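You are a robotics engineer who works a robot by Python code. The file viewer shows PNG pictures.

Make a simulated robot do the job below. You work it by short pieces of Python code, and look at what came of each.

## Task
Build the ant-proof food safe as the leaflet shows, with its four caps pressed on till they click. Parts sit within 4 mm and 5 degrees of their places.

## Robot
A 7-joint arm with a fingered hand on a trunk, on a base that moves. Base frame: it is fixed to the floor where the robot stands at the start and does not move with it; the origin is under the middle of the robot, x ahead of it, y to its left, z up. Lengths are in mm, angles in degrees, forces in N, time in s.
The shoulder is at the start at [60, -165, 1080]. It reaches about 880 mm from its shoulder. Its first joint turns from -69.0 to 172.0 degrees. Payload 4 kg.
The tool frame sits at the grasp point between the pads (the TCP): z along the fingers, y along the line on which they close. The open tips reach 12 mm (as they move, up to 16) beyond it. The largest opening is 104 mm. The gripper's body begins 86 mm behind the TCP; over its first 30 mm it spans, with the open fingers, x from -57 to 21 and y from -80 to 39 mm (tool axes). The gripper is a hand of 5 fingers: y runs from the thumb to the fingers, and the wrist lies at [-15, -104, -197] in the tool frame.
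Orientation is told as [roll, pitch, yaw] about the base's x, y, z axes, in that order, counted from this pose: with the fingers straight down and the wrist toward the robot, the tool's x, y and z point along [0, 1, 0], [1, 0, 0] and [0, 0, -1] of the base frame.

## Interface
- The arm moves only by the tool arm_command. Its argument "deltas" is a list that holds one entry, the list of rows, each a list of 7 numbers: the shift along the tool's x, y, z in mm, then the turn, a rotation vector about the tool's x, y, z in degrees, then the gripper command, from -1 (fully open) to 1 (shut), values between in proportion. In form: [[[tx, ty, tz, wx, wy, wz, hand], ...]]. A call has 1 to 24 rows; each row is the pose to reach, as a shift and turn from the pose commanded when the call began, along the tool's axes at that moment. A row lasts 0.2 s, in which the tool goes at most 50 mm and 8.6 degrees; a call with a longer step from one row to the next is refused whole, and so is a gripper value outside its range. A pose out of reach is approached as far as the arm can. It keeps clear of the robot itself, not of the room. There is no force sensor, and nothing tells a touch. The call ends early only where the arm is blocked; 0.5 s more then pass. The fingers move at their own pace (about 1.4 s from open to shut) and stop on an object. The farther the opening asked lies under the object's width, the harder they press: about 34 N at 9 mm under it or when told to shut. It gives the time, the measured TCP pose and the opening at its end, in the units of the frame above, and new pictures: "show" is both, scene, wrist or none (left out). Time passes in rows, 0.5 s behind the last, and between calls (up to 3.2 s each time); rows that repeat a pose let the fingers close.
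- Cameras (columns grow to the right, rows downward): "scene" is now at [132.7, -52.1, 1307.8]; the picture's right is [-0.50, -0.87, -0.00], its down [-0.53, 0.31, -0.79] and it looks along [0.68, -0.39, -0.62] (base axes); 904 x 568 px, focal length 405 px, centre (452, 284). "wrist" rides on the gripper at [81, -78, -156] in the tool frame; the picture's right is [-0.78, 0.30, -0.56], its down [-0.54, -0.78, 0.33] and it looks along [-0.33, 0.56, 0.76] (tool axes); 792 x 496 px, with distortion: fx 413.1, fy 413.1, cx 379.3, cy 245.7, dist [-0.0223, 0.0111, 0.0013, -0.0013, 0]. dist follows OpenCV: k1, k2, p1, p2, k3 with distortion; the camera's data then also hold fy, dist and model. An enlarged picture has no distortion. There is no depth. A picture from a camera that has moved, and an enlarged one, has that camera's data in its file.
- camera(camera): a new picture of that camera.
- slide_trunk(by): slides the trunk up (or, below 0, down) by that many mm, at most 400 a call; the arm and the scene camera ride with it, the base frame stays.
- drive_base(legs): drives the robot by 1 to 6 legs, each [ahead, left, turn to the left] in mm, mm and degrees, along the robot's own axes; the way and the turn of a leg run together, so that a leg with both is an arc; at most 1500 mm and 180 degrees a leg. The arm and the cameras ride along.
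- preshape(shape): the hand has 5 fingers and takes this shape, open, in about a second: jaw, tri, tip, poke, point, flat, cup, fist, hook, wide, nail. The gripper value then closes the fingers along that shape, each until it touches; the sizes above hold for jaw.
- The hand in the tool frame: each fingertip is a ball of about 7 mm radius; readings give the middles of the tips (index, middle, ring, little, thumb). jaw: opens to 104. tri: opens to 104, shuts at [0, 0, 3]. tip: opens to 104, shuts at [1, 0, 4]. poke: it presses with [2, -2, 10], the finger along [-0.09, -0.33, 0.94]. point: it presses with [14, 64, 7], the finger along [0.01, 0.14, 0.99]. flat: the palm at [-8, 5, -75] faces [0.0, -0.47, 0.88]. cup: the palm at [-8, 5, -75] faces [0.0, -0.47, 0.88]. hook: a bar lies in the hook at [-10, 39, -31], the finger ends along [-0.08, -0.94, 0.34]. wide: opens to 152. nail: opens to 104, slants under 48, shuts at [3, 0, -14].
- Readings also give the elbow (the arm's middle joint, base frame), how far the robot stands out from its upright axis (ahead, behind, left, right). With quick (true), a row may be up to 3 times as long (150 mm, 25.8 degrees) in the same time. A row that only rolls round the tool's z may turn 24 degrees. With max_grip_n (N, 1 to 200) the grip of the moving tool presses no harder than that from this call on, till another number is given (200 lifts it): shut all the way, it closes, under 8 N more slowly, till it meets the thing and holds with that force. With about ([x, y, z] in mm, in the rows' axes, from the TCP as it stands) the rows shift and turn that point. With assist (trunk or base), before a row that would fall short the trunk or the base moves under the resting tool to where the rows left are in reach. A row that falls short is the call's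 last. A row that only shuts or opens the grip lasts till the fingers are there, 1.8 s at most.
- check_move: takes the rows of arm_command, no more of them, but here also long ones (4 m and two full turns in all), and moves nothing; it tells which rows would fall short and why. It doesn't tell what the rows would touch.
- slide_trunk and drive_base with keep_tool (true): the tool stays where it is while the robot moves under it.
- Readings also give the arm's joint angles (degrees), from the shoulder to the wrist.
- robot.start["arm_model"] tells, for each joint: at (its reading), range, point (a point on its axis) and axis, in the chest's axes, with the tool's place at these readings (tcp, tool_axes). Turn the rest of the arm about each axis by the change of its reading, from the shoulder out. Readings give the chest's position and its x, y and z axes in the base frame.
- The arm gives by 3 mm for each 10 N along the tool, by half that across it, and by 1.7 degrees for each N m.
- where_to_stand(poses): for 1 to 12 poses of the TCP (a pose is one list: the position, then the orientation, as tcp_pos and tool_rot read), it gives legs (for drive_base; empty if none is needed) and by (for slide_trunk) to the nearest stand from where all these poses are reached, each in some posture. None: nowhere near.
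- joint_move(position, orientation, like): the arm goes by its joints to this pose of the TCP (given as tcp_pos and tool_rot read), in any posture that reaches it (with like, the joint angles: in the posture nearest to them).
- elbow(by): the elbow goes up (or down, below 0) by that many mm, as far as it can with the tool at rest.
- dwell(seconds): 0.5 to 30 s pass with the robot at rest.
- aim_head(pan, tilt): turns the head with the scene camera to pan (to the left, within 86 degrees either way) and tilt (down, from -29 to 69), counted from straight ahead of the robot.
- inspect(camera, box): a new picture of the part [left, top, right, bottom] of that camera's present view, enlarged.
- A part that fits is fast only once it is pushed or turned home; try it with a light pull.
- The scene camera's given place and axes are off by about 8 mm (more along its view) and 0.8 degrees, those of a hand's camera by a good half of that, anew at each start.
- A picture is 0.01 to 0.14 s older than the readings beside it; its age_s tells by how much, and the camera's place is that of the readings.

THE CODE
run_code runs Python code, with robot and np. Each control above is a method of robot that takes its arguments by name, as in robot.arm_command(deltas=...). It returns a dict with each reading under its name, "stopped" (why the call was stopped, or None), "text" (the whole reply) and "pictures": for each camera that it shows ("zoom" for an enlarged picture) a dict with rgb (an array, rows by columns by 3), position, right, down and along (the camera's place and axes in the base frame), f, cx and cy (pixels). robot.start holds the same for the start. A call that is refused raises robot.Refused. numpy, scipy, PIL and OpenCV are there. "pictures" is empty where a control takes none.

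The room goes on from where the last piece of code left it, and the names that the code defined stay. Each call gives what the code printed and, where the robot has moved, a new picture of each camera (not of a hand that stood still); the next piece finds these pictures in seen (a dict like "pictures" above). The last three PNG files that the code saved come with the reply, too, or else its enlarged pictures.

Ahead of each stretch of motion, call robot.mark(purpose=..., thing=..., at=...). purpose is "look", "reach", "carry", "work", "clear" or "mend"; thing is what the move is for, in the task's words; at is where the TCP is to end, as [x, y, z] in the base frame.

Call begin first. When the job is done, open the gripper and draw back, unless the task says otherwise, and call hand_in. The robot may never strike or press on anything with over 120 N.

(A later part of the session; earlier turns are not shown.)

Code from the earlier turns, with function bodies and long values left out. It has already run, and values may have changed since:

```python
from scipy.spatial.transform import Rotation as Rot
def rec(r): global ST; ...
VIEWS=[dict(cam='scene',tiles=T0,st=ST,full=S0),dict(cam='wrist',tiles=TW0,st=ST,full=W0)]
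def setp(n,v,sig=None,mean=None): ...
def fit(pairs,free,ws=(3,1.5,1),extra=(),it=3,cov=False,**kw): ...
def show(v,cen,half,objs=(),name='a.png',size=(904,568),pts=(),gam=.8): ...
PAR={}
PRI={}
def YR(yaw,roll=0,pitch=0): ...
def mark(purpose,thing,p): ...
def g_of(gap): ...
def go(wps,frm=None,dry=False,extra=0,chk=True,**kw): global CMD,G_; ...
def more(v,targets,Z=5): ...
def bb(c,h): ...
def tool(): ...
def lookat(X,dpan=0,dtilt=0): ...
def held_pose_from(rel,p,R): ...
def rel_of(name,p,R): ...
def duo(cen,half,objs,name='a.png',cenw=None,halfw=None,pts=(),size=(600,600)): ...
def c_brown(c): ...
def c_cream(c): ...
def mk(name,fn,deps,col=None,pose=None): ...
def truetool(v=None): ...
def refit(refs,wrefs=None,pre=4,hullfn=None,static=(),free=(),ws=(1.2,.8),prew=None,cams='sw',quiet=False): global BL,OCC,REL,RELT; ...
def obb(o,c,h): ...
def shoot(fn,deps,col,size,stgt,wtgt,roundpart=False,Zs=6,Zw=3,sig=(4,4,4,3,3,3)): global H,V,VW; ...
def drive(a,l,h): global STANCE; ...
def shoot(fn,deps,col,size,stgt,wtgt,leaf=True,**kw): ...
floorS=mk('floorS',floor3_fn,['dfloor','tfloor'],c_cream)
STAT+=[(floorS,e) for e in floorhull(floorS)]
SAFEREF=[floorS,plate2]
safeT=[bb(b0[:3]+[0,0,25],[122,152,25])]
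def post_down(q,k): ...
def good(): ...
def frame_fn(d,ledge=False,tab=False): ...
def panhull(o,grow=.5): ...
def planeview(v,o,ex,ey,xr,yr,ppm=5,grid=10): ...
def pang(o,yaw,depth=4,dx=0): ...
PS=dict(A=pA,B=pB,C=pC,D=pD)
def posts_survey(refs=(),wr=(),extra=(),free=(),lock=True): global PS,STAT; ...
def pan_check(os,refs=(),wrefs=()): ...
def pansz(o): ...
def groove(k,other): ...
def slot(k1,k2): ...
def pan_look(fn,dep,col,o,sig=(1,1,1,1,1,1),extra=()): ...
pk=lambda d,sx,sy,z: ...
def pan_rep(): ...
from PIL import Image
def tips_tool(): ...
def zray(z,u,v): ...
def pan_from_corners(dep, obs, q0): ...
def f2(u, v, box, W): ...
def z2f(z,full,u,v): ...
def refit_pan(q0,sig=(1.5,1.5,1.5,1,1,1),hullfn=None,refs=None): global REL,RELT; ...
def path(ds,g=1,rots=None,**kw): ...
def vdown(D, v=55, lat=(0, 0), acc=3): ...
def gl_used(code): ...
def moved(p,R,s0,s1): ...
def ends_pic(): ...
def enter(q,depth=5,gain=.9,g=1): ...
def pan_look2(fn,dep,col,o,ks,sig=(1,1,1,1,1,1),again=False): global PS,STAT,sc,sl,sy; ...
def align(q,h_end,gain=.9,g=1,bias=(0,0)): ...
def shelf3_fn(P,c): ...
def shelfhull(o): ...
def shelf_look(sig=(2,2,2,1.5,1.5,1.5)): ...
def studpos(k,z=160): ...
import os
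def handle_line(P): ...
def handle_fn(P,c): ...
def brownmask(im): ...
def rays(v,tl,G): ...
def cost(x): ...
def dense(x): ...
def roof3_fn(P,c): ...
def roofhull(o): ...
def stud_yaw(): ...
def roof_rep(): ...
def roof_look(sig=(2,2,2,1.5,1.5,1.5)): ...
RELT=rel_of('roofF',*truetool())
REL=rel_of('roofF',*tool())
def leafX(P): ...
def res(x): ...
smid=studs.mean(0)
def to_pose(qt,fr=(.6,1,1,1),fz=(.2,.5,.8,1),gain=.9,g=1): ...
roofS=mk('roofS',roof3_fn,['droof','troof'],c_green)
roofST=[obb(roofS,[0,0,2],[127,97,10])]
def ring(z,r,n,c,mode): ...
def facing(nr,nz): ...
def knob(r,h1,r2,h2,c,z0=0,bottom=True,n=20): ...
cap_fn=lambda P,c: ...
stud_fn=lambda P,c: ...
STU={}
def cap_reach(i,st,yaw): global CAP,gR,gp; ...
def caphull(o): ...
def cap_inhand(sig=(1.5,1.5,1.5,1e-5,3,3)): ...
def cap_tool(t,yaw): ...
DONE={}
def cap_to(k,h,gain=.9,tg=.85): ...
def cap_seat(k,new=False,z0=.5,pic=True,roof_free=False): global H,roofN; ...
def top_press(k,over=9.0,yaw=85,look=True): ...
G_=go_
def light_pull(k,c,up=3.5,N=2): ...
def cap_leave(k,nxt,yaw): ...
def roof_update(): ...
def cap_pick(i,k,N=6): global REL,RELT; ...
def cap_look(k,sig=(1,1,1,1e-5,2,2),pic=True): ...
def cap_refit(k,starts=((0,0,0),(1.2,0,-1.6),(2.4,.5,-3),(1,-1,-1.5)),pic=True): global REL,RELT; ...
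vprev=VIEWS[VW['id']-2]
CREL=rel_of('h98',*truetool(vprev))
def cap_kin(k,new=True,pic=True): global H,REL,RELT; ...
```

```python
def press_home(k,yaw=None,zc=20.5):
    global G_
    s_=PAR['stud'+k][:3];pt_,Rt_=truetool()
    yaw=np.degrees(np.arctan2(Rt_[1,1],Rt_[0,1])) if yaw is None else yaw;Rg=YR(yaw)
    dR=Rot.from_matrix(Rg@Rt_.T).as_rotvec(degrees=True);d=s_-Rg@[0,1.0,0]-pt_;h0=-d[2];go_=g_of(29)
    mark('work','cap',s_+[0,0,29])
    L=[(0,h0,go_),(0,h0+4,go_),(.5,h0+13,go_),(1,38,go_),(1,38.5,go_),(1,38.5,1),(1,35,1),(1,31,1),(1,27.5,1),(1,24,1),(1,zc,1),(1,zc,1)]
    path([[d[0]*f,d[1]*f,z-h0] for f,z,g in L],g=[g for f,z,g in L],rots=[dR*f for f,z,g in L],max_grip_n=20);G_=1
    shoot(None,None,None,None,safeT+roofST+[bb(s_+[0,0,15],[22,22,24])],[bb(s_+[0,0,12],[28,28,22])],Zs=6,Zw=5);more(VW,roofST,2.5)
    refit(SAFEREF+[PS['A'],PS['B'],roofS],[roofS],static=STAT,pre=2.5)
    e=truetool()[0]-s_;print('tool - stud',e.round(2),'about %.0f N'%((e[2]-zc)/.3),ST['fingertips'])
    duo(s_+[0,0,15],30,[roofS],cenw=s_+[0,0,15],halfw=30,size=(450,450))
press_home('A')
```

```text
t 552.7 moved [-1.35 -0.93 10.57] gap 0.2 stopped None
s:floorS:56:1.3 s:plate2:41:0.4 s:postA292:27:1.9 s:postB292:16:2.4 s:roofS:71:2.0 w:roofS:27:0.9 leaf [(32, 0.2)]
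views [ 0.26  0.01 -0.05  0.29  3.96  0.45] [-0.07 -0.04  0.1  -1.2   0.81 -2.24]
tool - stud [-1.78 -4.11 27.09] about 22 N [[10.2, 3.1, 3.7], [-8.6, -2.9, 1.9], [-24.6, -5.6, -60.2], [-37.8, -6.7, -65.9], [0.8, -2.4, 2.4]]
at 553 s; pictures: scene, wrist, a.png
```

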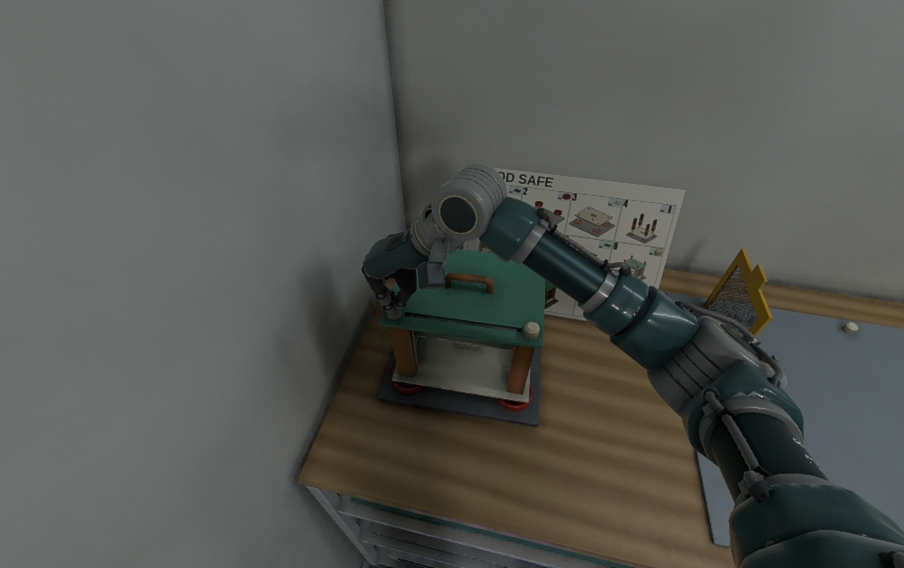

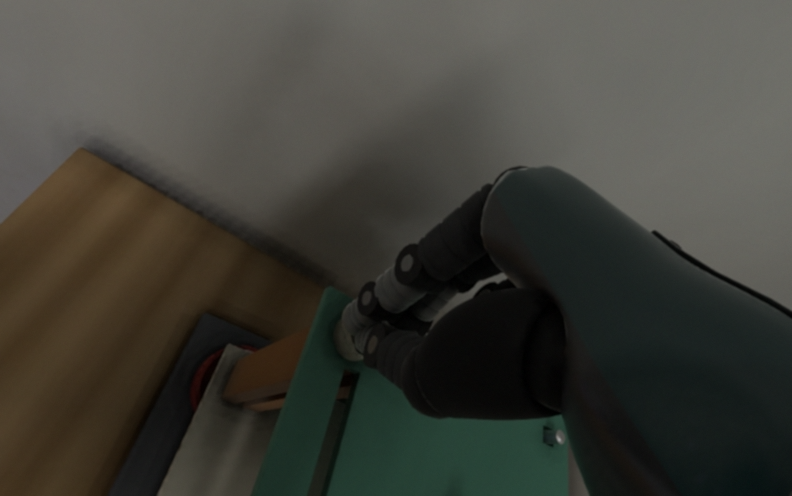

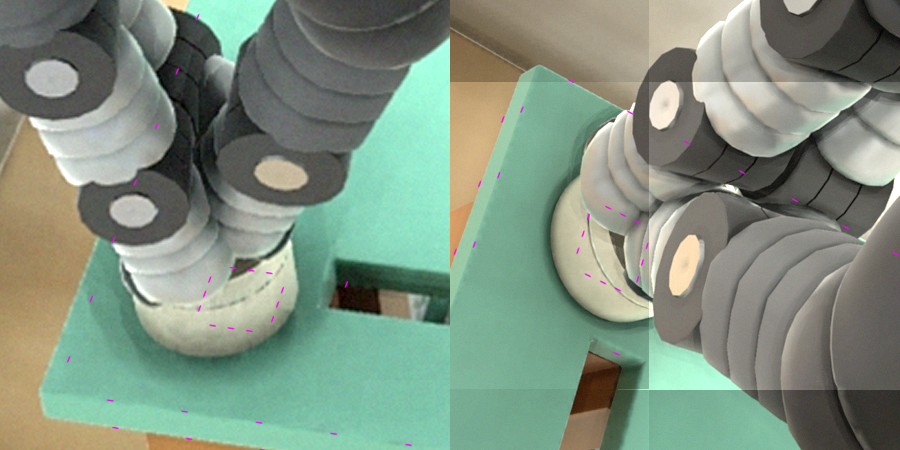

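```python
def unload(k):
    global G_
    go_=g_of(33)
    path([[0,0,4],[0,0,9],[0,0,12],[0,0,12],[0,0,12]],g=[1,1,1,go_,go_]);G_=go_
    o=cap_seat(k,new=True,z0=.3);print('tool',truetool()[0]-PAR['stud'+k][:3],PAR[roofN.name]);return o
o=unload('A')
```

```text
t 555.5 moved [2.06 0.86 4.86] gap 32.2 stopped None
s:floorS:56:0.3 s:plate2:40:0.2 s:postA292:28:0.4 s:postB292:13:0.5 s:roofN572:95:0.4 s:seat571:46:0.9 w:roofN572:33:0.5 w:seat571:51:0.7 leaf [(29, 0.2)]
views [ 0.01  0.01 -0.    0.28 -0.01  0.03] [ 0.03 -0.13  0.01 -0.31 -0.87 -1.46]
cap [-0.01 -0.03  0.56] tilt [-0.9  0.5] roof there 0.11 => cap over roof 0.45
tool [ 0.09 -1.04 32.34] [ 820.88  376.74 1066.95  -87.69   -0.2    -0.02]
at 555 s; pictures: scene, wrist, a.png
```

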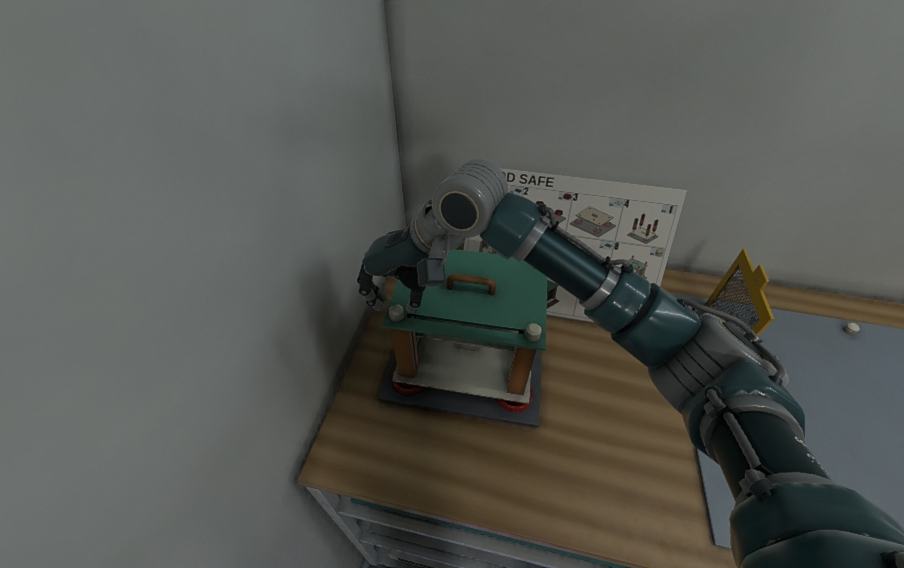

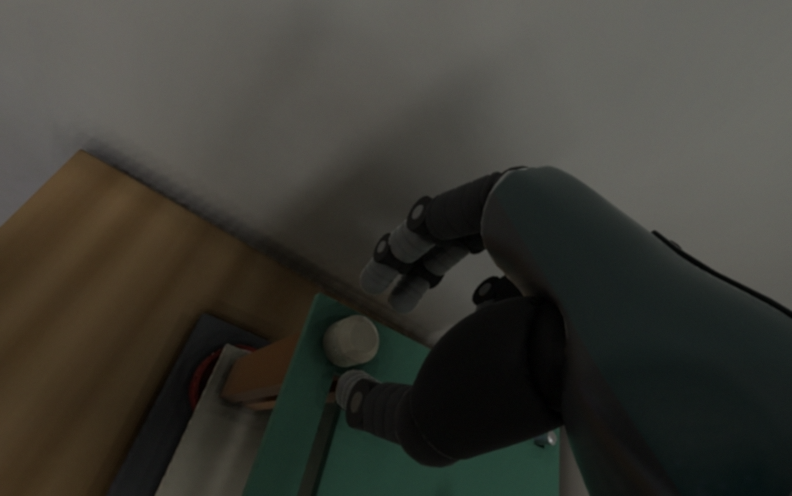

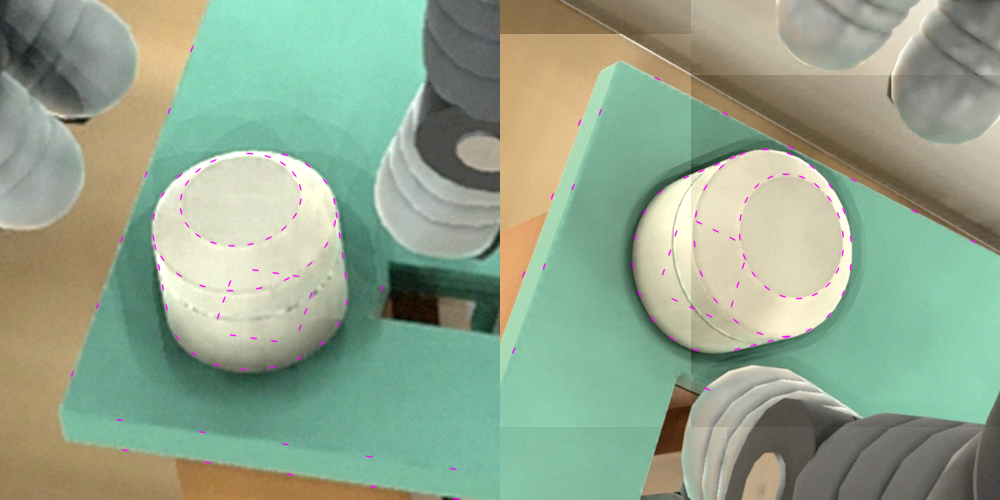

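```python
o=light_pull('A',PAR[o.name][:3])
```

```text
t 556.5 moved [ -0.2   -0.96 -16.82] gap 32.2 stopped None
gap 16.1 tips [[8.4, 15.1, 4.2], [-8.5, 15.9, 3.7], [-25.6, -6.7, -55.3], [-36.4, -7.9, -62.8], [0.3, -16.8, 3.0]] tcp [ 743.34  477.87 1081.99] None
s:floorS:56:0.3 s:plate2:40:0.2 s:postA292:28:0.4 s:postB292:12:0.5 s:roofN576:76:0.5 s:seat575:29:0.7 w:roofN576:30:0.3 w:seat575:42:0.8 leaf [(37, 0.2)]
views [ 0.01  0.01 -0.01  0.06 -0.03  0.02] [-0.1  -0.16  0.07  0.25 -1.72 -0.12]
cap [0.05 0.07 0.14] tilt [-0.   0.6] roof there 0.03 => cap over roof 0.1
t 558.5 moved [0.43 1.04 0.44] gap 16.7 stopped None
s:floorS:56:0.3 s:plate2:40:0.3 s:postA292:28:0.4 s:postB292:13:0.3 s:roofN580:76:0.5 s:seat579:25:0.6 w:roofN580:27:0.5 w:seat579:42:0.7 leaf [(36, 0.1)]
views [ 0.02 -0.01 -0.01  0.56  0.29 -0.08] [ 0.1  -0.34 -0.04  0.59 -0.54 -0.66]
cap [0.43 0.52 0.07] tilt [-0.4  1.2] roof there 0.19 => cap over roof -0.11
tool [ 0.27 -0.65 15.39] -> [ 0.74 -0.3  15.89] [[8.4, 15.1, 4.2], [-8.4, 15.6, 3.4], [-24.4, -6.0, -59.2], [-36.2, -8.4, -64.5], [0.4, -16.1, 2.8]]
at 559 s; pictures: scene, wrist, a.png
```

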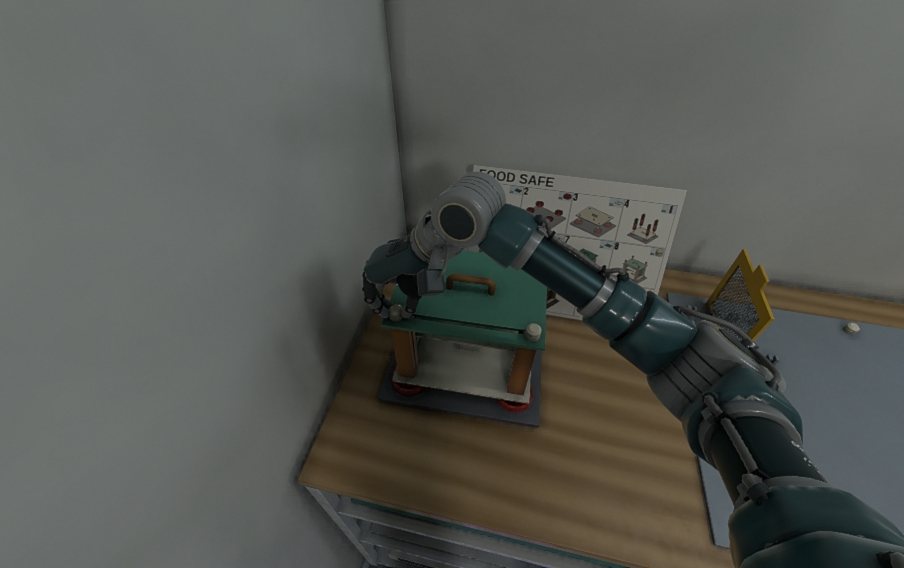

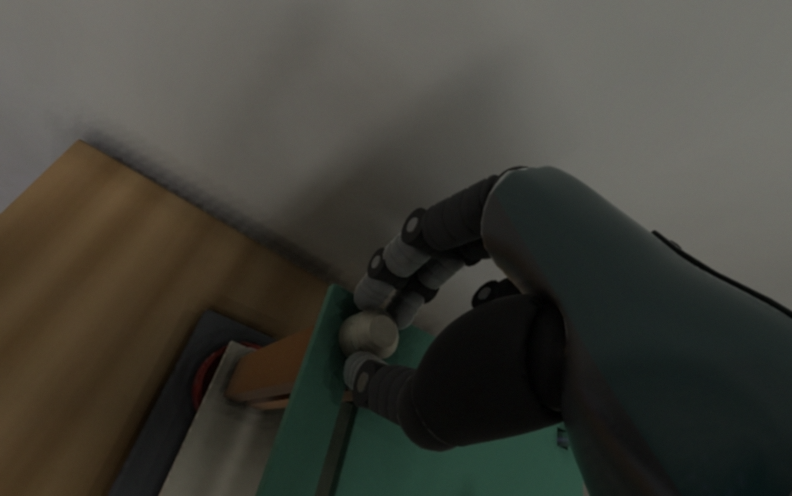

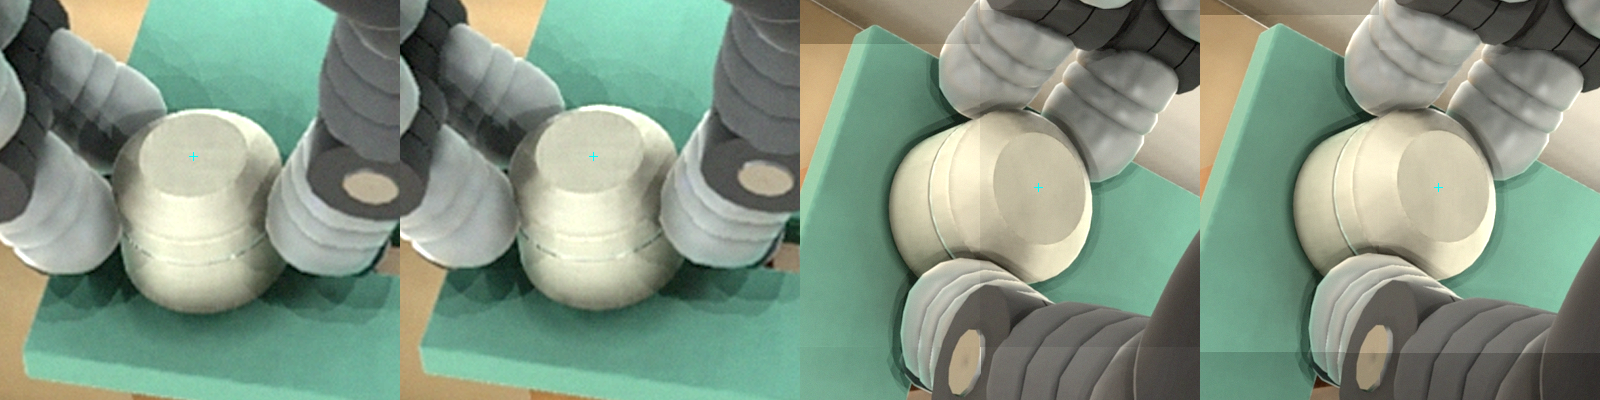

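```python
def pull_more(k,up):
    s_=PAR['stud'+k][:3];p1=truetool()[0];v1=(V,VW)
    path([[0,0,up/2],[0,0,up]],g=1)
    o2=cap_seat(k,new=True,z0=1.5,pic=False);print('tool',p1-s_,'->',truetool()[0]-s_,ST['fingertips'])
    ims=[]
    for vv in (v1[0],V,v1[1],VW):
        show(vv,s_+[0,0,10],26,[],name='t.png',size=(400,400),pts=[s_+[0,0,19]]);ims.append(np.array(Image.open('t.png')))
    Image.fromarray(np.hstack(ims)).save('a.png');os.remove('t.png')
    return o2
o=pull_more('A',2.5)
```

```text
t 559.2 moved [-1.21  0.92  4.56] gap 15.9 stopped None
s:floorS:56:0.3 s:plate2:40:0.4 s:postA292:28:0.8 s:postB292:13:0.2 s:roofN584:80:0.5 s:seat583:26:0.6 w:roofN584:30:0.4 w:seat583:41:0.7 leaf [(36, 0.2)]
views [ 0.02 -0.01 -0.01  0.55  0.31  0.21] [-0.04 -0.18 -0.01 -0.34  0.51 -0.02]
cap [0.38 0.53 1.6 ] tilt [-0.3  0.9] roof there 1.83 => cap over roof -0.23
tool [ 0.74 -0.3  15.89] -> [ 0.12 -0.39 19.27] [[8.4, 15.1, 4.2], [-8.4, 15.6, 3.4], [-24.4, -6.0, -59.2], [-36.2, -8.4, -64.5], [-0.2, -17.2, 3.8]]
at 559 s; pictures: scene, wrist, a.png
```

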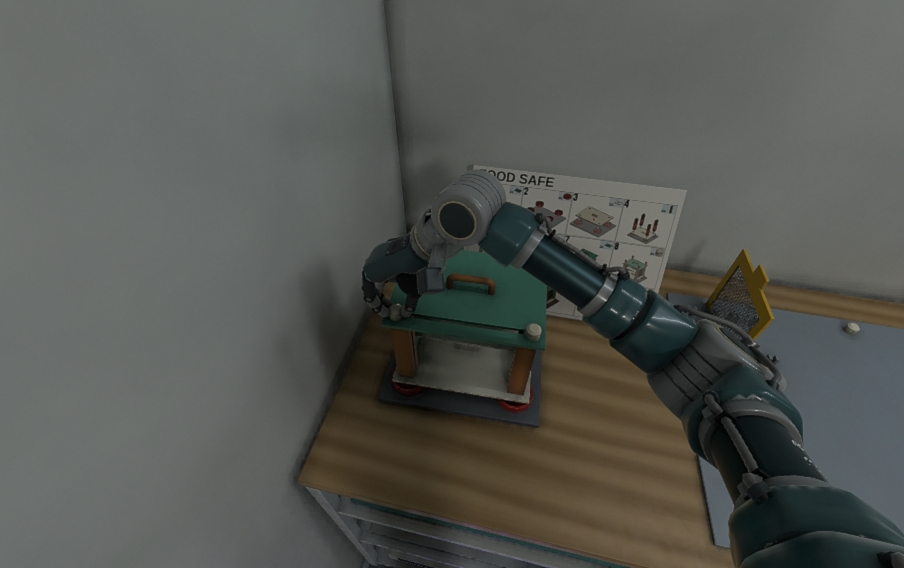

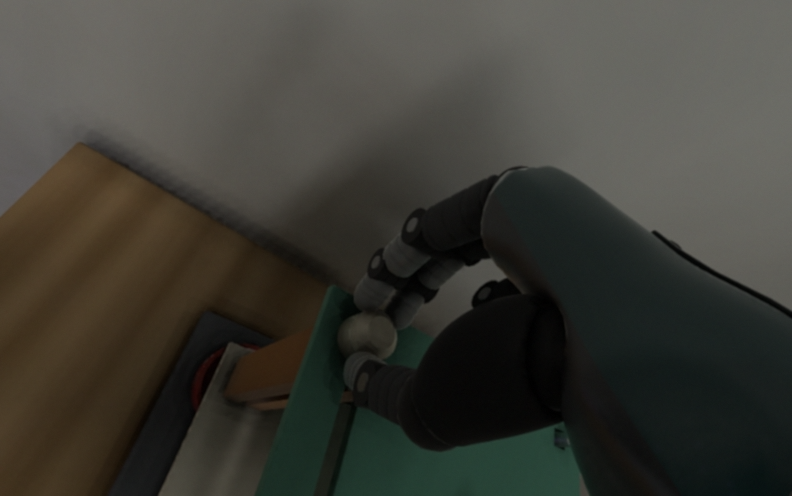

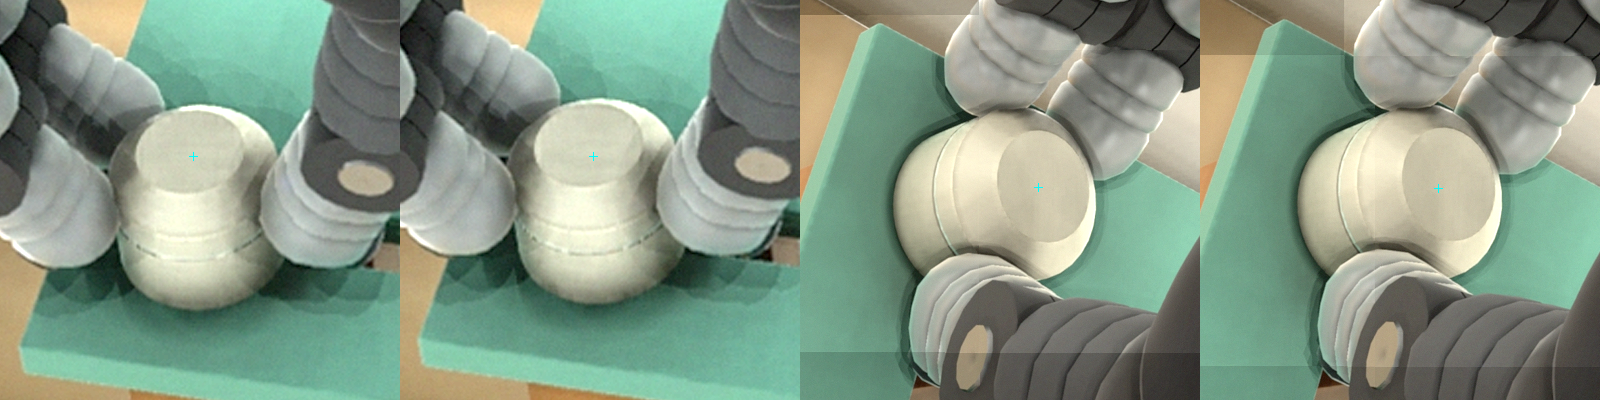

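```python
o=cap_leave('A',[770,150,1145],25)
posts_survey(refs=[roofN],extra=roofST)
show(V,smid+[-30,0,-70],190,[PS['A'],PS['B'],roofN,o,floorS],name='b.png',size=(900,700))
roof_update()
cap_reach(2,(260,-280,25),5)
```

```text
t 561.3 moved [ 0.03  0.32 -3.31] gap 34.2 stopped None
t 564.9 tcp [ 770.27  151.03 1146.28] err [0.27 1.03 1.28] rot err [ 0.23 -0.08  0.13] gap 34.9 q [37, 77, -33, 128, 64, -70, 36] elb z 1290.7
s:floorS:57:0.3 s:plate2:40:0.3 s:postA292:28:0.7 s:postB292:13:0.3 s:roofN588:148:0.3 s:seat587:51:0.8 w:roofN588:70:0.5 leaf [(64, 0.2), (41, 0.2)]
views [ 0.02 -0.   -0.    0.56  0.15  0.2 ] [ 0.01  0.01  0.05  0.34  0.99 -0.57]
cap [-0.36  0.17  0.62] tilt [ 0.1 -0.2] roof there 0.17 => cap over roof 0.45
[ 820.42  377.14 1066.96  -87.58   -0.16    0.03]
s:floorS:57:0.2 s:plate2:40:0.2 s:postA318:29:0.2 s:postB318:13:0.2 s:roofN588:148:0.4 leaf [(64, 0.1), (41, 0.2)]
views [ 0.01  0.   -0.    0.43  0.1   0.15] [ 0.02  0.    0.04  0.41  1.06 -0.47]
A foot [-0.04 -0.11] top [-0.33  0.22] yaw 0.08 z 901.08
B foot [ 0.34 -0.06] top [0.21 0.01] yaw -0.1 z 901.07
C foot [ 0.02 -0.25] top [ 0.24 -0.21] yaw -1.03 z 901.07
D foot [0.65 0.09] top [0.44 0.16] yaw 0.15 z 901.07
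{'C': array([ 0.16, -0.16]), 'D': array([-0.04, -0.1 ])}
robot T [ 250.  -274.2] 23.9 chest [ 253.18 -275.06 1347.2 ] tcp T [ 781.83 -318.46 1146.8 ] rot [ 0.  -0.2 10.9] yawT 34.4 gap 34.9 q [ 38.  77. -33. 128.  64. -70.  36.] elbow [ 566. -672. 1286.] t 569.1 None
s:cap3:47:0.3 s:door:100:0.4 leaf [(85, 0.2), (2, 0.2)]
views [-0.02 -0.04 -0.03  0.01 -0.31  0.34] [-0.   -0.01  0.04  0.31  0.17 -0.09]
cap moved [0. 0. 0.]
t 574.6 tcp [1068.44 -418.1   895.11] err [ 2.04 -1.21  1.47] rot err [ 0.25  0.05 -0.08] gap 34.9 q [50, 37, -39, 34, 48, -40, 10] elb z 1176.9
s:cap2:20:0.7 s:door:99:0.4 w:cap2:44:1.0 leaf [(86, 0.2)]
views [-0.02 -0.02 -0.    0.19 -0.21  0.31] [ 0.03  0.1  -0.   -0.14  0.66 -1.11]
grip point in hand [ 1.37 -0.94 24.2 ] [ 0.05 -0.18 -0.09] [[8.1, 25.0, 4.2], [-9.0, 25.6, 3.8], [-24.3, -6.7, -55.2], [-35.9, -8.6, -62.1], [0.0, -24.2, 2.7]]
at 575 s; pictures: scene, wrist, b.png, a.png
```

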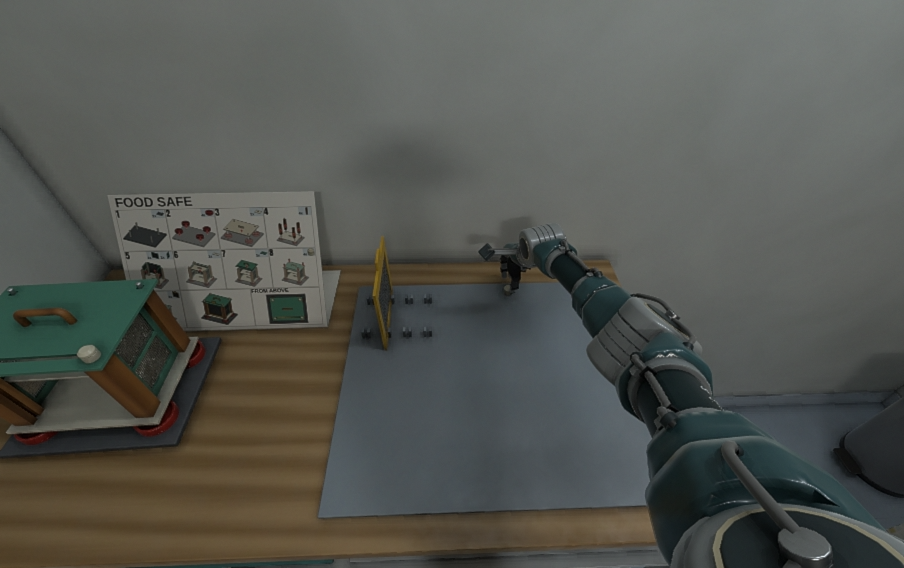

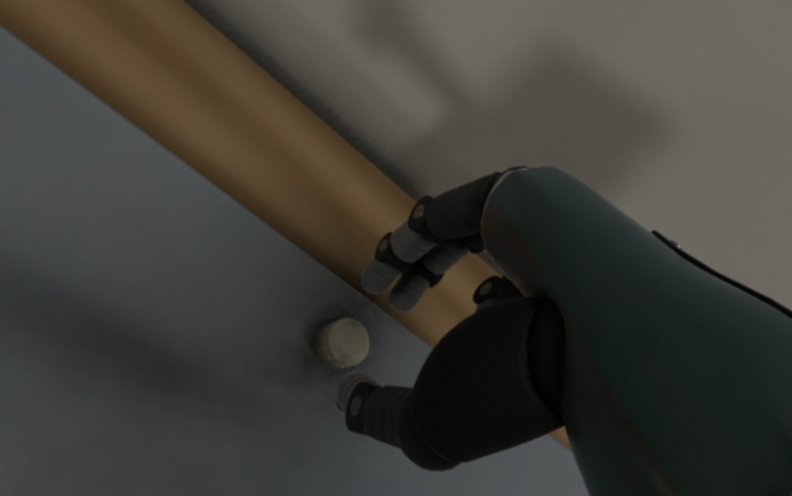

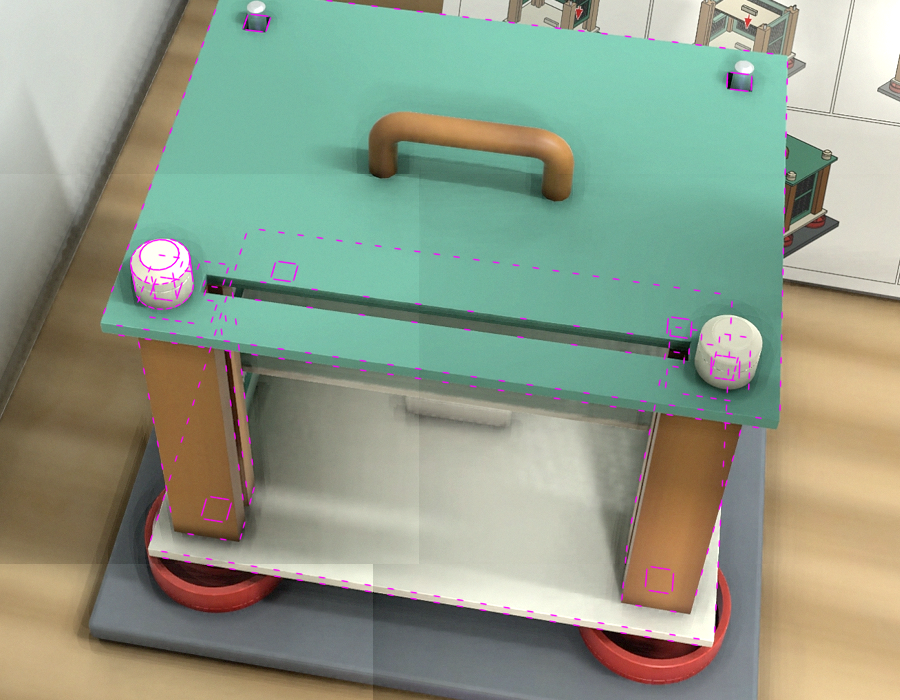

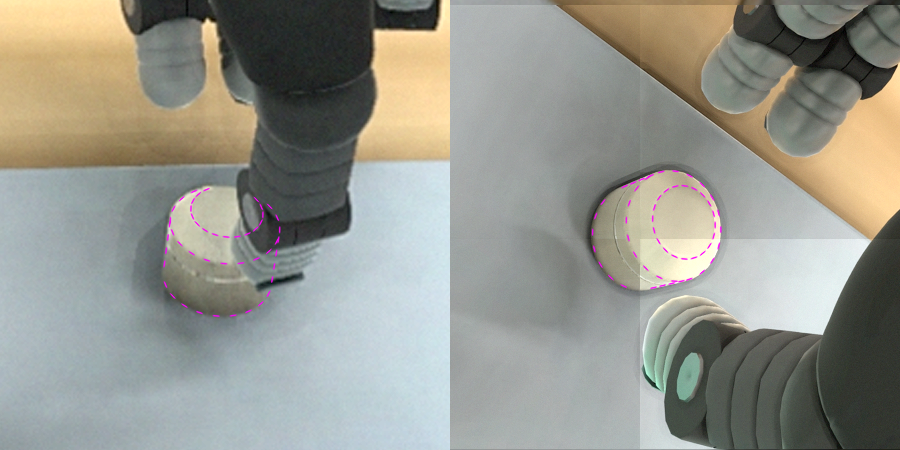

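```python
q=cap_pick(2,'D')
CREL=rel_of(H.name,*truetool());print(CREL[1],np.degrees(CREL[0][:2,2]))
```

```text
t 576.4 moved [ -3.37   1.5  -23.98] gap 34.9 stopped None
gap 14.3 tips [[8.4, 13.0, 4.0], [-8.4, 13.7, 4.4], [-24.8, -6.2, -57.0], [-36.2, -8.5, -62.7], [0.1, -16.9, 2.7]] tcp [1065.3  -416.27  871.47] None
t 579.8 moved [ 0.63  0.31 37.88] gap 12.8 stopped None
[[9.3, 12.1, 4.1], [-9.2, 13.8, 5.1], [-25.0, -4.8, -63.4], [-36.4, -6.1, -69.2], [0.4, -15.9, 2.4]] 12.8
views [-0.02 -0.03 -0.    0.46 -0.18  0.35] [0. 0. 0. 0. 0. 0.]
search [-0.59 -0.53 -0.05 -0.    2.86  2.3 ] 0.34
s:door:98:0.4 s:h100:8:0.2 w:h100:37:0.7 leaf [(85, 0.2)]
views [-0.02 -0.03 -0.    0.45 -0.16  0.35] [-0.03 -0.01 -0.01 -0.82  0.62  0.2 ]
part [1065.09 -415.41  895.43   -0.03    2.75    2.13] sd [1.22 0.33 1.18 0.   0.35 0.44] in hand [ 0.34 -0.1  13.09] moved [ 0.38 -1.09 -0.21] [1.83 2.84 0.  ]
[ 0.34 -0.1  13.09] [-2.65  1.88]
at 580 s; pictures: scene, wrist, a.png
```

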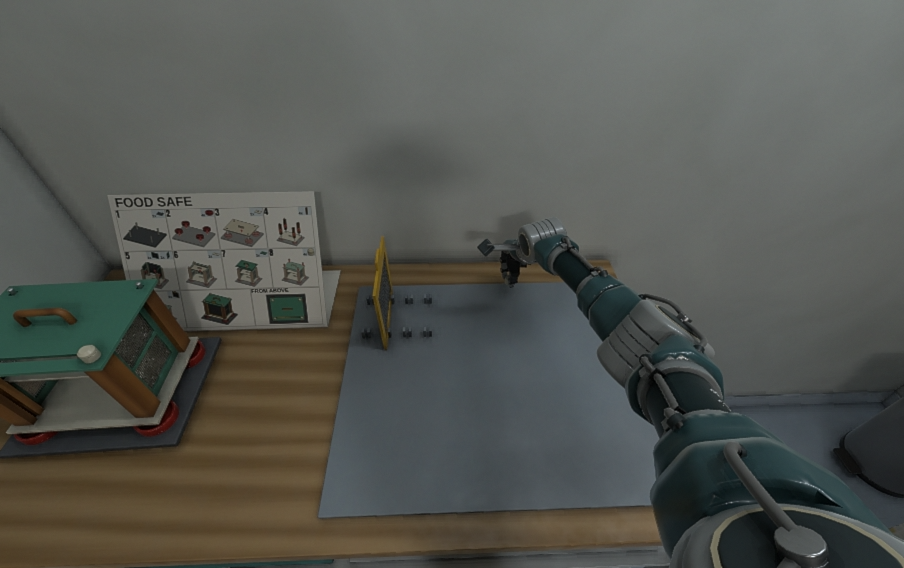

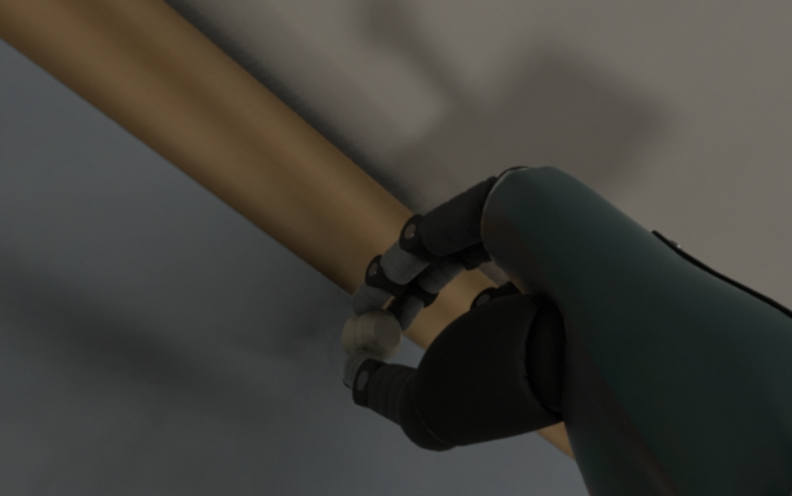

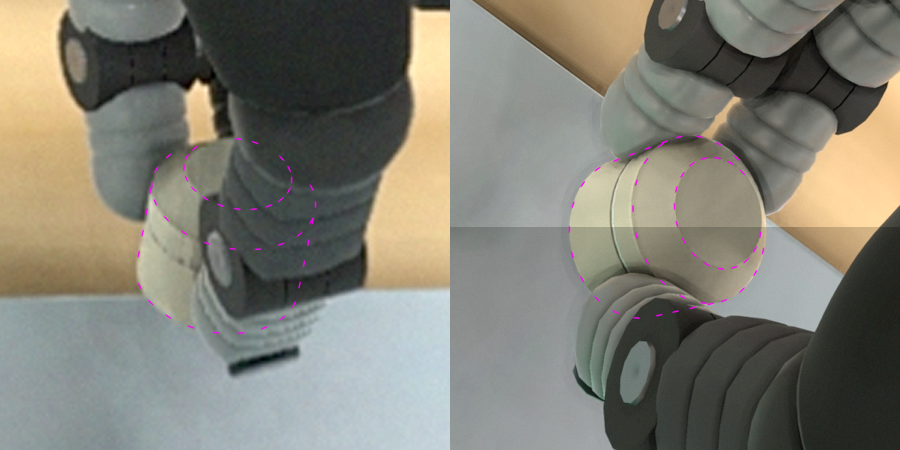

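```python
p,R=tool()
go([dict(p=[800,-365,935],R=YR(45),v=190)])
drive(250,305,15);lookat([850,420,1060]);print(ST['fingertips'],ST['finger_gap'])
s_=PAR['studD'][:3]
if ST['finger_gap']>9:
    p,R=tool();print(p)
    W=[dict(p=[785,min(p[1],155),1070],R=YR(55),v=170),dict(p=[815,230,1145],R=YR(68),v=170),dict(cap_tool(s_+[0,0,56],100),v=150),dict(cap_tool(s_+[0,0,19],100),v=45)]
    go(W)
    q=cap_kin('D')
```

```text
t 582.9 tcp [ 798.17 -364.84  934.79] err [-1.83  0.16 -0.21] rot err [-0.17  0.21 -0.2 ] gap 13.9 q [14, 73, -40, 108, 56, -36, 14] elb z 1241.6
robot T [246.6 313.1] 13.6 chest [ 251.13  306.46 1347.4 ] tcp T [773.74 122.71 934.8 ] rot [-0.1  0.2 11.3] yawT 34.8 gap 13.9 q [ 13.  73. -40. 108.  57. -36.  14.] elbow [ 464. -137. 1242.] t 586.3 None
[[9.3, 10.0, 3.5], [-9.5, 13.6, 3.9], [-24.4, -4.6, -64.6], [-36.7, -6.4, -70.5], [0.4, -15.9, 2.4]] 13.9
[772.26 123.66 935.14]
t 592.7 tcp [ 894.27  486.28 1099.47] err [ 2.45  0.95 -0.53] rot err [-0.22 -0.29 -0.22] gap 14.2 q [69, 13, -50, 53, 83, -79, -58] elb z 1242.9
s:floorS:54:0.3 s:plate2:43:0.2 s:postA318:15:0.2 s:postB318:14:0.2 s:roofS:148:0.4 s:studC:27:0.6 s:studD:26:0.3 w:roofS:31:0.4 w:studD:13:0.2 leaf [(25, 0.2)]
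views [ 0.02 -0.   -0.01  0.39  0.21  0.06] [ 0.02 -0.1   0.05  0.52 -0.79 -0.44]
by hand [ 1.99  1.96 20.04] with head camera [ 2.51  2.07 20.55] tilt [-0.2  0.2] gap 14.2
at 593 s; pictures: scene, wrist, a.png
```

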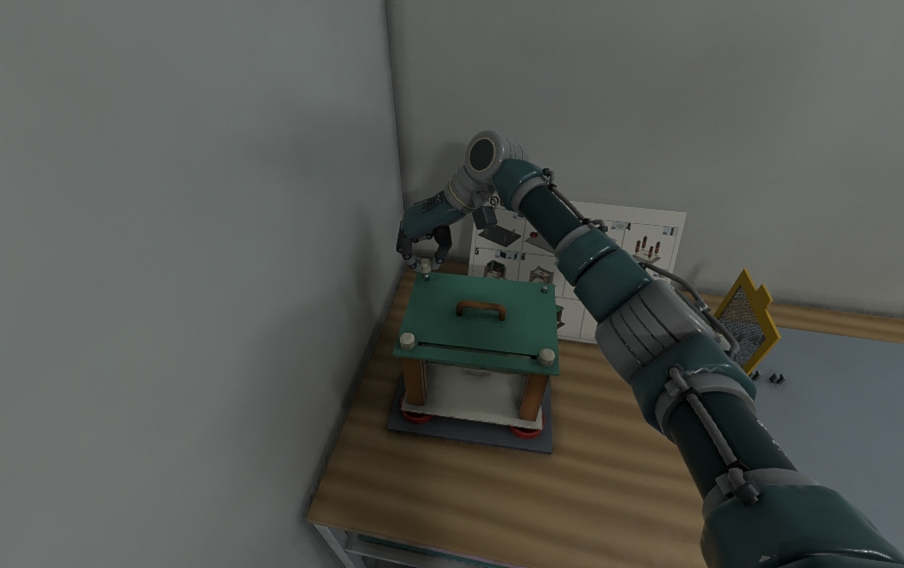

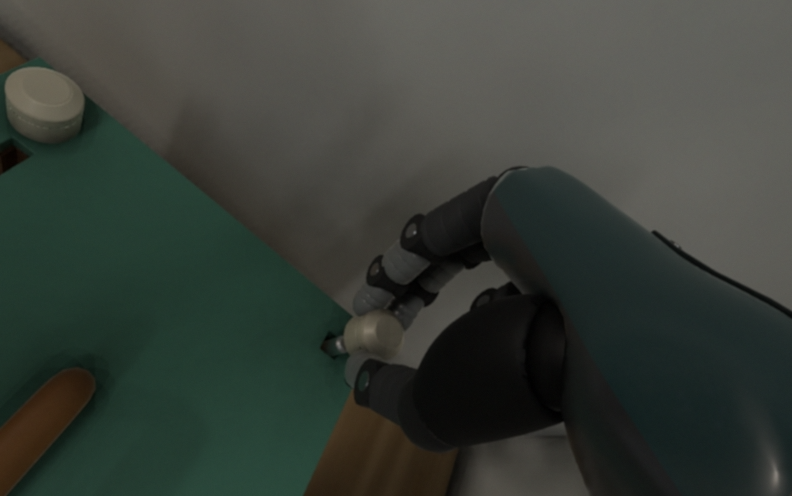

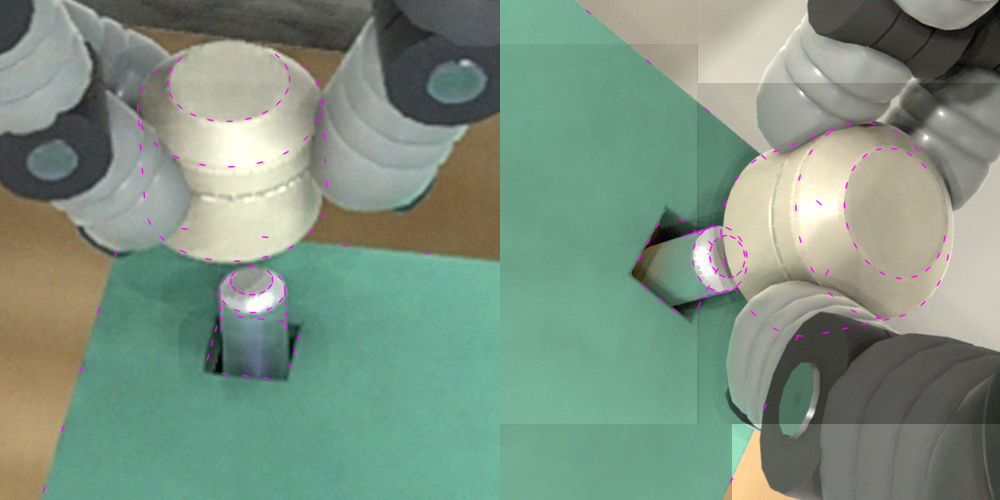

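```python
q=cap_refit('D',starts=((0,0,0),(.6,.3,-.6),(-.6,-.3,.6)),pic=False)
CREL=rel_of(H.name,*truetool());print(CREL[1],np.degrees(CREL[0][:2,2]))
cap_to('D',12.5,tg=.5)
q=cap_kin('D')
```

```text
[ 2.34  2.76 20.79] [-0.1 -2. ] hand [-0.2  0.6 12.3] [(31, np.float64(0.56)), (40, np.float64(0.55))] score 50.5
[ 2.36  2.83 20.74] [-0.  -2.2] hand [-0.2  0.7 12.4] [(31, np.float64(0.57)), (42, np.float64(0.55))] score 52.3
[ 2.31  2.75 20.89] [-0.2 -2.2] hand [-0.1  0.6 12.2] [(32, np.float64(0.56)), (40, np.float64(0.61))] score 51.4
cap - stud foot [ 2.36  2.83 20.74] tilt [-0.  -2.2]
[-0.22  0.72 12.4 ] [-2.37 -0.58]
t 595.0 moved [-3.84 -3.73 -7.77] gap 14.2 stopped None
s:floorS:54:0.3 s:plate2:42:0.1 s:postA318:17:0.3 s:postB318:14:0.2 s:roofS:142:0.4 s:studC:27:0.5 w:roofS:22:0.2 leaf [(23, 0.2)]
views [ 0.02  0.   -0.01  0.2   0.18  0.08] [ 0.2   0.04  0.05  1.41 -1.64 -1.98]
by hand [-1.93 -0.52 15.25] with head camera [-2.33 -0.11 14.91] tilt [ 0.1 -1.3] gap 14.2
at 595 s; pictures: scene, wrist, a.png
```

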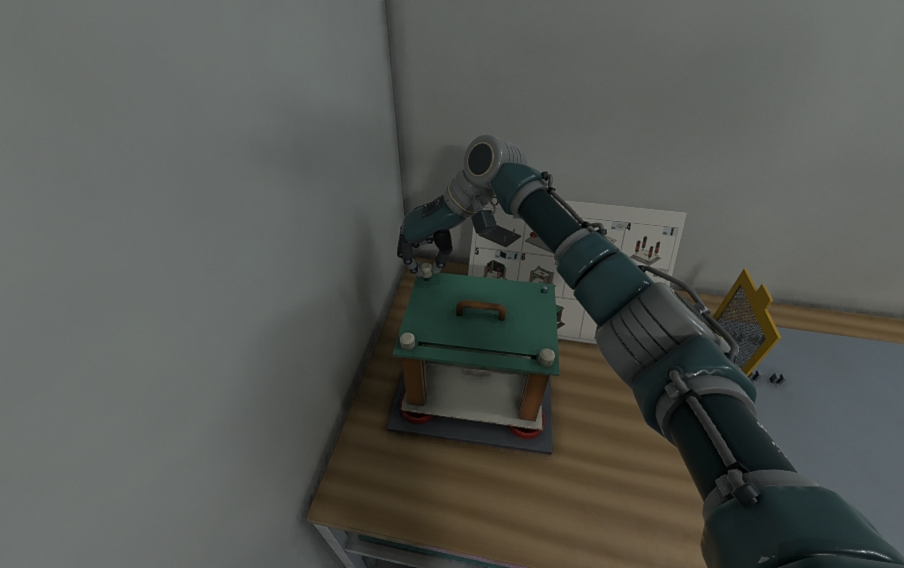

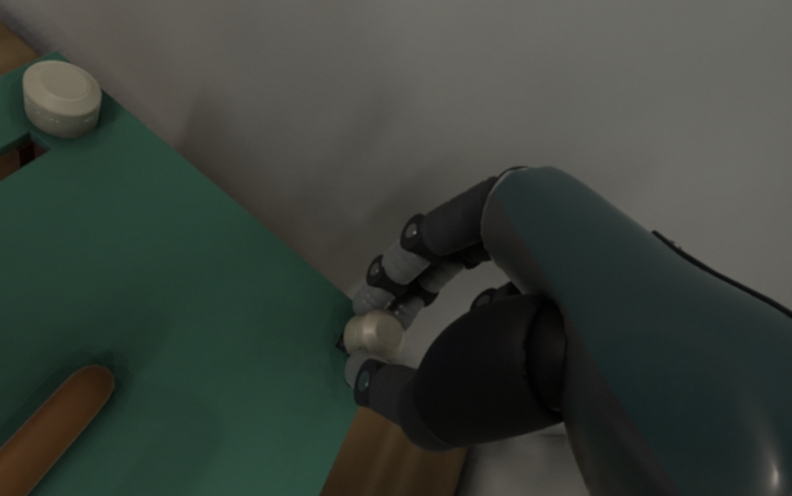

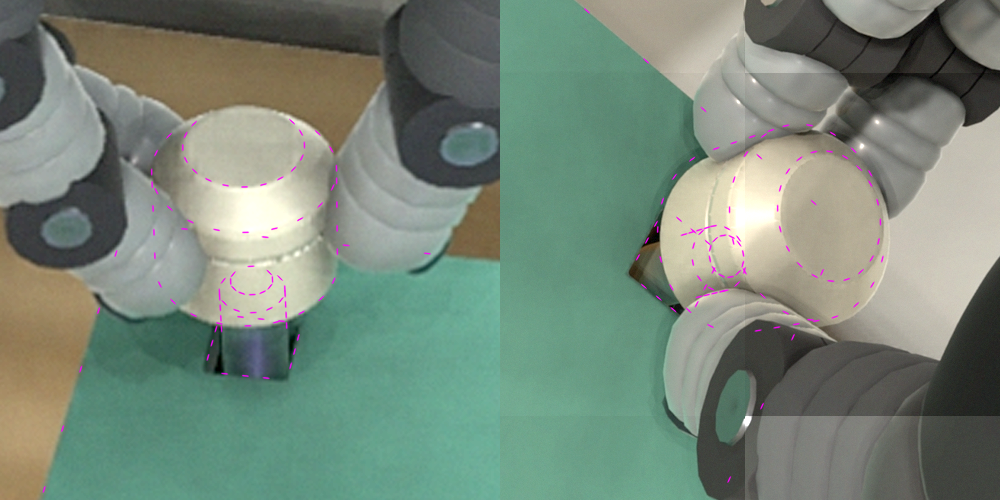

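```python
handleS=mk('roofS',handle_fn,['dhandle'],c_brown)
def cap_kin(k,new=True,pic=True):
    global H,REL,RELT
    s_=PAR['stud'+k][:3]
    if new:
        shoot(None,None,None,None,safeT+roofST+[bb(s_+[0,0,15],[22,22,24])],[bb(s_+[0,0,12],[28,28,22])],Zs=6,Zw=5);more(VW,roofST,2.5)
    n='hk%d'%len(PAR);setp(n,held_pose_from(CREL,*tool()),[1e-3]*6);o=mk(n,cap_fn,['dcap'],c_cream);H=None
    PAR['v%d'%VW['id']]=np.zeros(6);others=[STU[j] for j in 'ABCD' if j not in DONE]+list(DONE.values())+[handleS]
    for x in DONE.values(): PRI[x.name]=(PAR[x.name].copy(),np.array([.3,.3,.3,1e-5,.5,.5]))
    refit(SAFEREF+[PS['A'],PS['B'],roofS]+others,[roofS]+others+SAFEREF+[PS['A'],PS['B']],static=STAT+[(o,e) for e in caphull(o)],pre=2.5)
    setp(n,held_pose_from(CREL,*truetool()),[.7,.7,.7,1e-5,1e-5,1e-5]);H=o;t0=o.RT()[1].copy()
    fit([(V,o)],[n],ws=(1.2,.8))
    RELT=rel_of(n,*truetool());REL=rel_of(n,*tool())
    R,t=o.RT();print('by hand',(t0-s_).round(2),'with head camera',(t-s_).round(2),'tilt',np.degrees(R[:2,2]).round(1),'gap',ST['finger_gap'])
    if pic: duo(s_+[0,0,15],30,[o,STU[k],roofS],cenw=s_+[0,0,15],halfw=30,size=(500,500))
    return PAR[n]
more(VW,[obb(handleS,[0,0,15],[42,8,18]),bb(PAR[DONE['A'].name][:3]+[0,0,9],[14,14,12])],3)
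q=cap_kin('D',new=False)
show(VW,smid+[0,50,10],130,[roofS,handleS,DONE['A'],STU['D']],name='b.png')
```

```text
s:floorS:54:0.4 s:plate2:43:0.1 s:postA318:16:0.2 s:postB318:14:0.2 s:roofS:142:0.4 s:studC:27:0.5 s:seat540:50:1.6 s:seat587:53:0.8 s:roofS:40:0.2 w:roofS:23:0.2 w:seat587:48:1.1 w:roofS:9:0.8 leaf [(24, 0.3)]
views [ 0.04 -0.   -0.    0.34  0.41  0.1 ] [ 0.44  0.14  0.14  1.19 -0.35 -0.62]
by hand [-1.16  0.15 13.98] with head camera [-1.28  0.22 13.88] tilt [ 0.2 -1.5] gap 14.2
at 595 s; pictures: a.png, b.png
```

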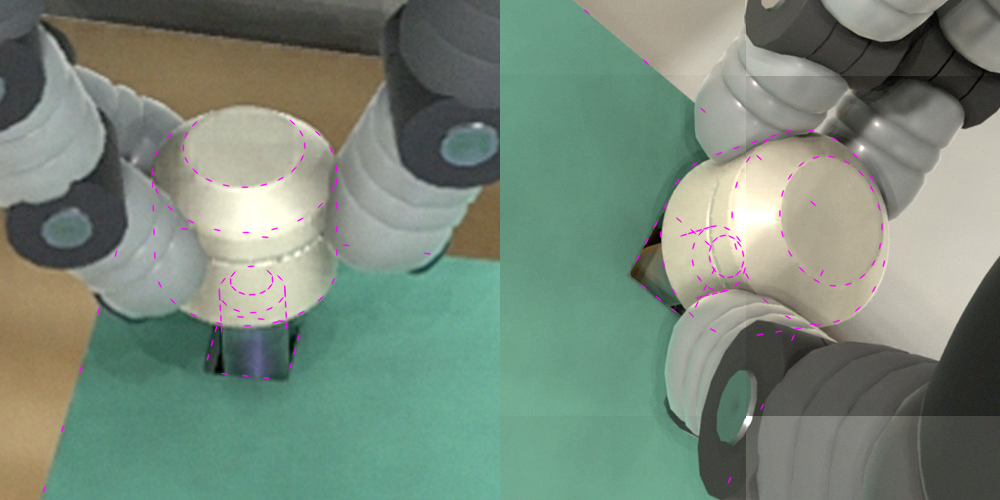

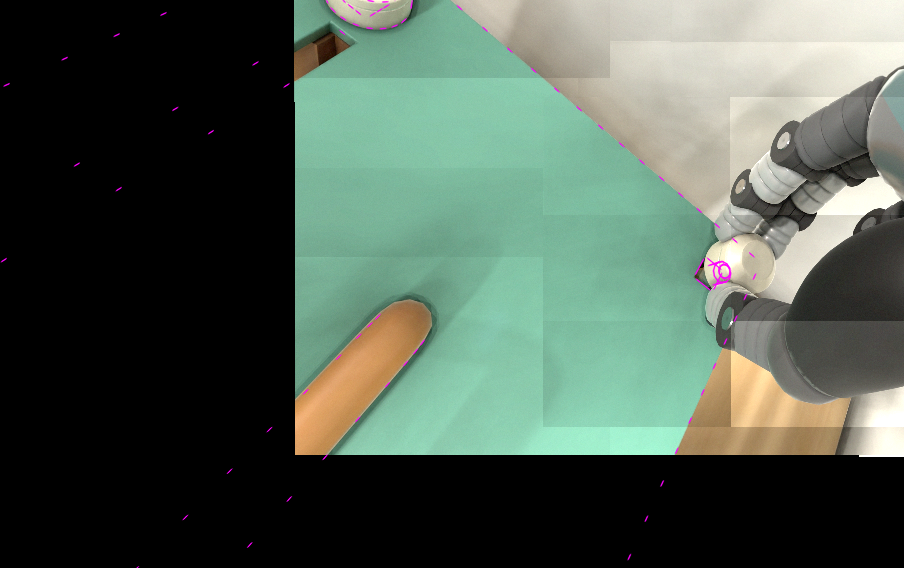

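```python
import inspect as _i
print(tool())
```

```text
(array([ 890.43,  482.55, 1091.71]), array([[-0.98, -0.17,  0.04],
       [-0.17,  0.98,  0.02],
       [-0.04,  0.01, -1.  ]]))
at 595 s; pictures: none, as the robot has not moved
```

```python
path([[1.0,-.15,-1],[1.2,-.2,-3],[1.2,-.2,-6],[1.2,-.2,-9],[1.2,-.2,-11]])
cap_kin('D')
```

```text
t 596.4 moved [  1.3    0.46 -11.54] gap 14.2 stopped None
s:floorS:54:0.4 s:plate2:42:0.2 s:postA318:16:0.3 s:postB318:14:0.3 s:roofS:132:0.4 s:studC:27:0.9 s:seat540:50:1.6 s:seat587:52:0.8 s:roofS:40:0.2 w:roofS:19:0.2 w:seat587:42:1.4 w:roofS:10:1.7 leaf [(23, 0.2)]
views [-0.    0.02  0.    0.07 -0.14  0.04] [ 0.28 -0.12  0.21  0.71 -0.71 -1.21]
by hand [-0.91 -0.52  2.12] with head camera [-1.05 -0.4   1.92] tilt [ 0.4 -1.3] gap 14.2
at 596 s; pictures: scene, wrist, a.png
```

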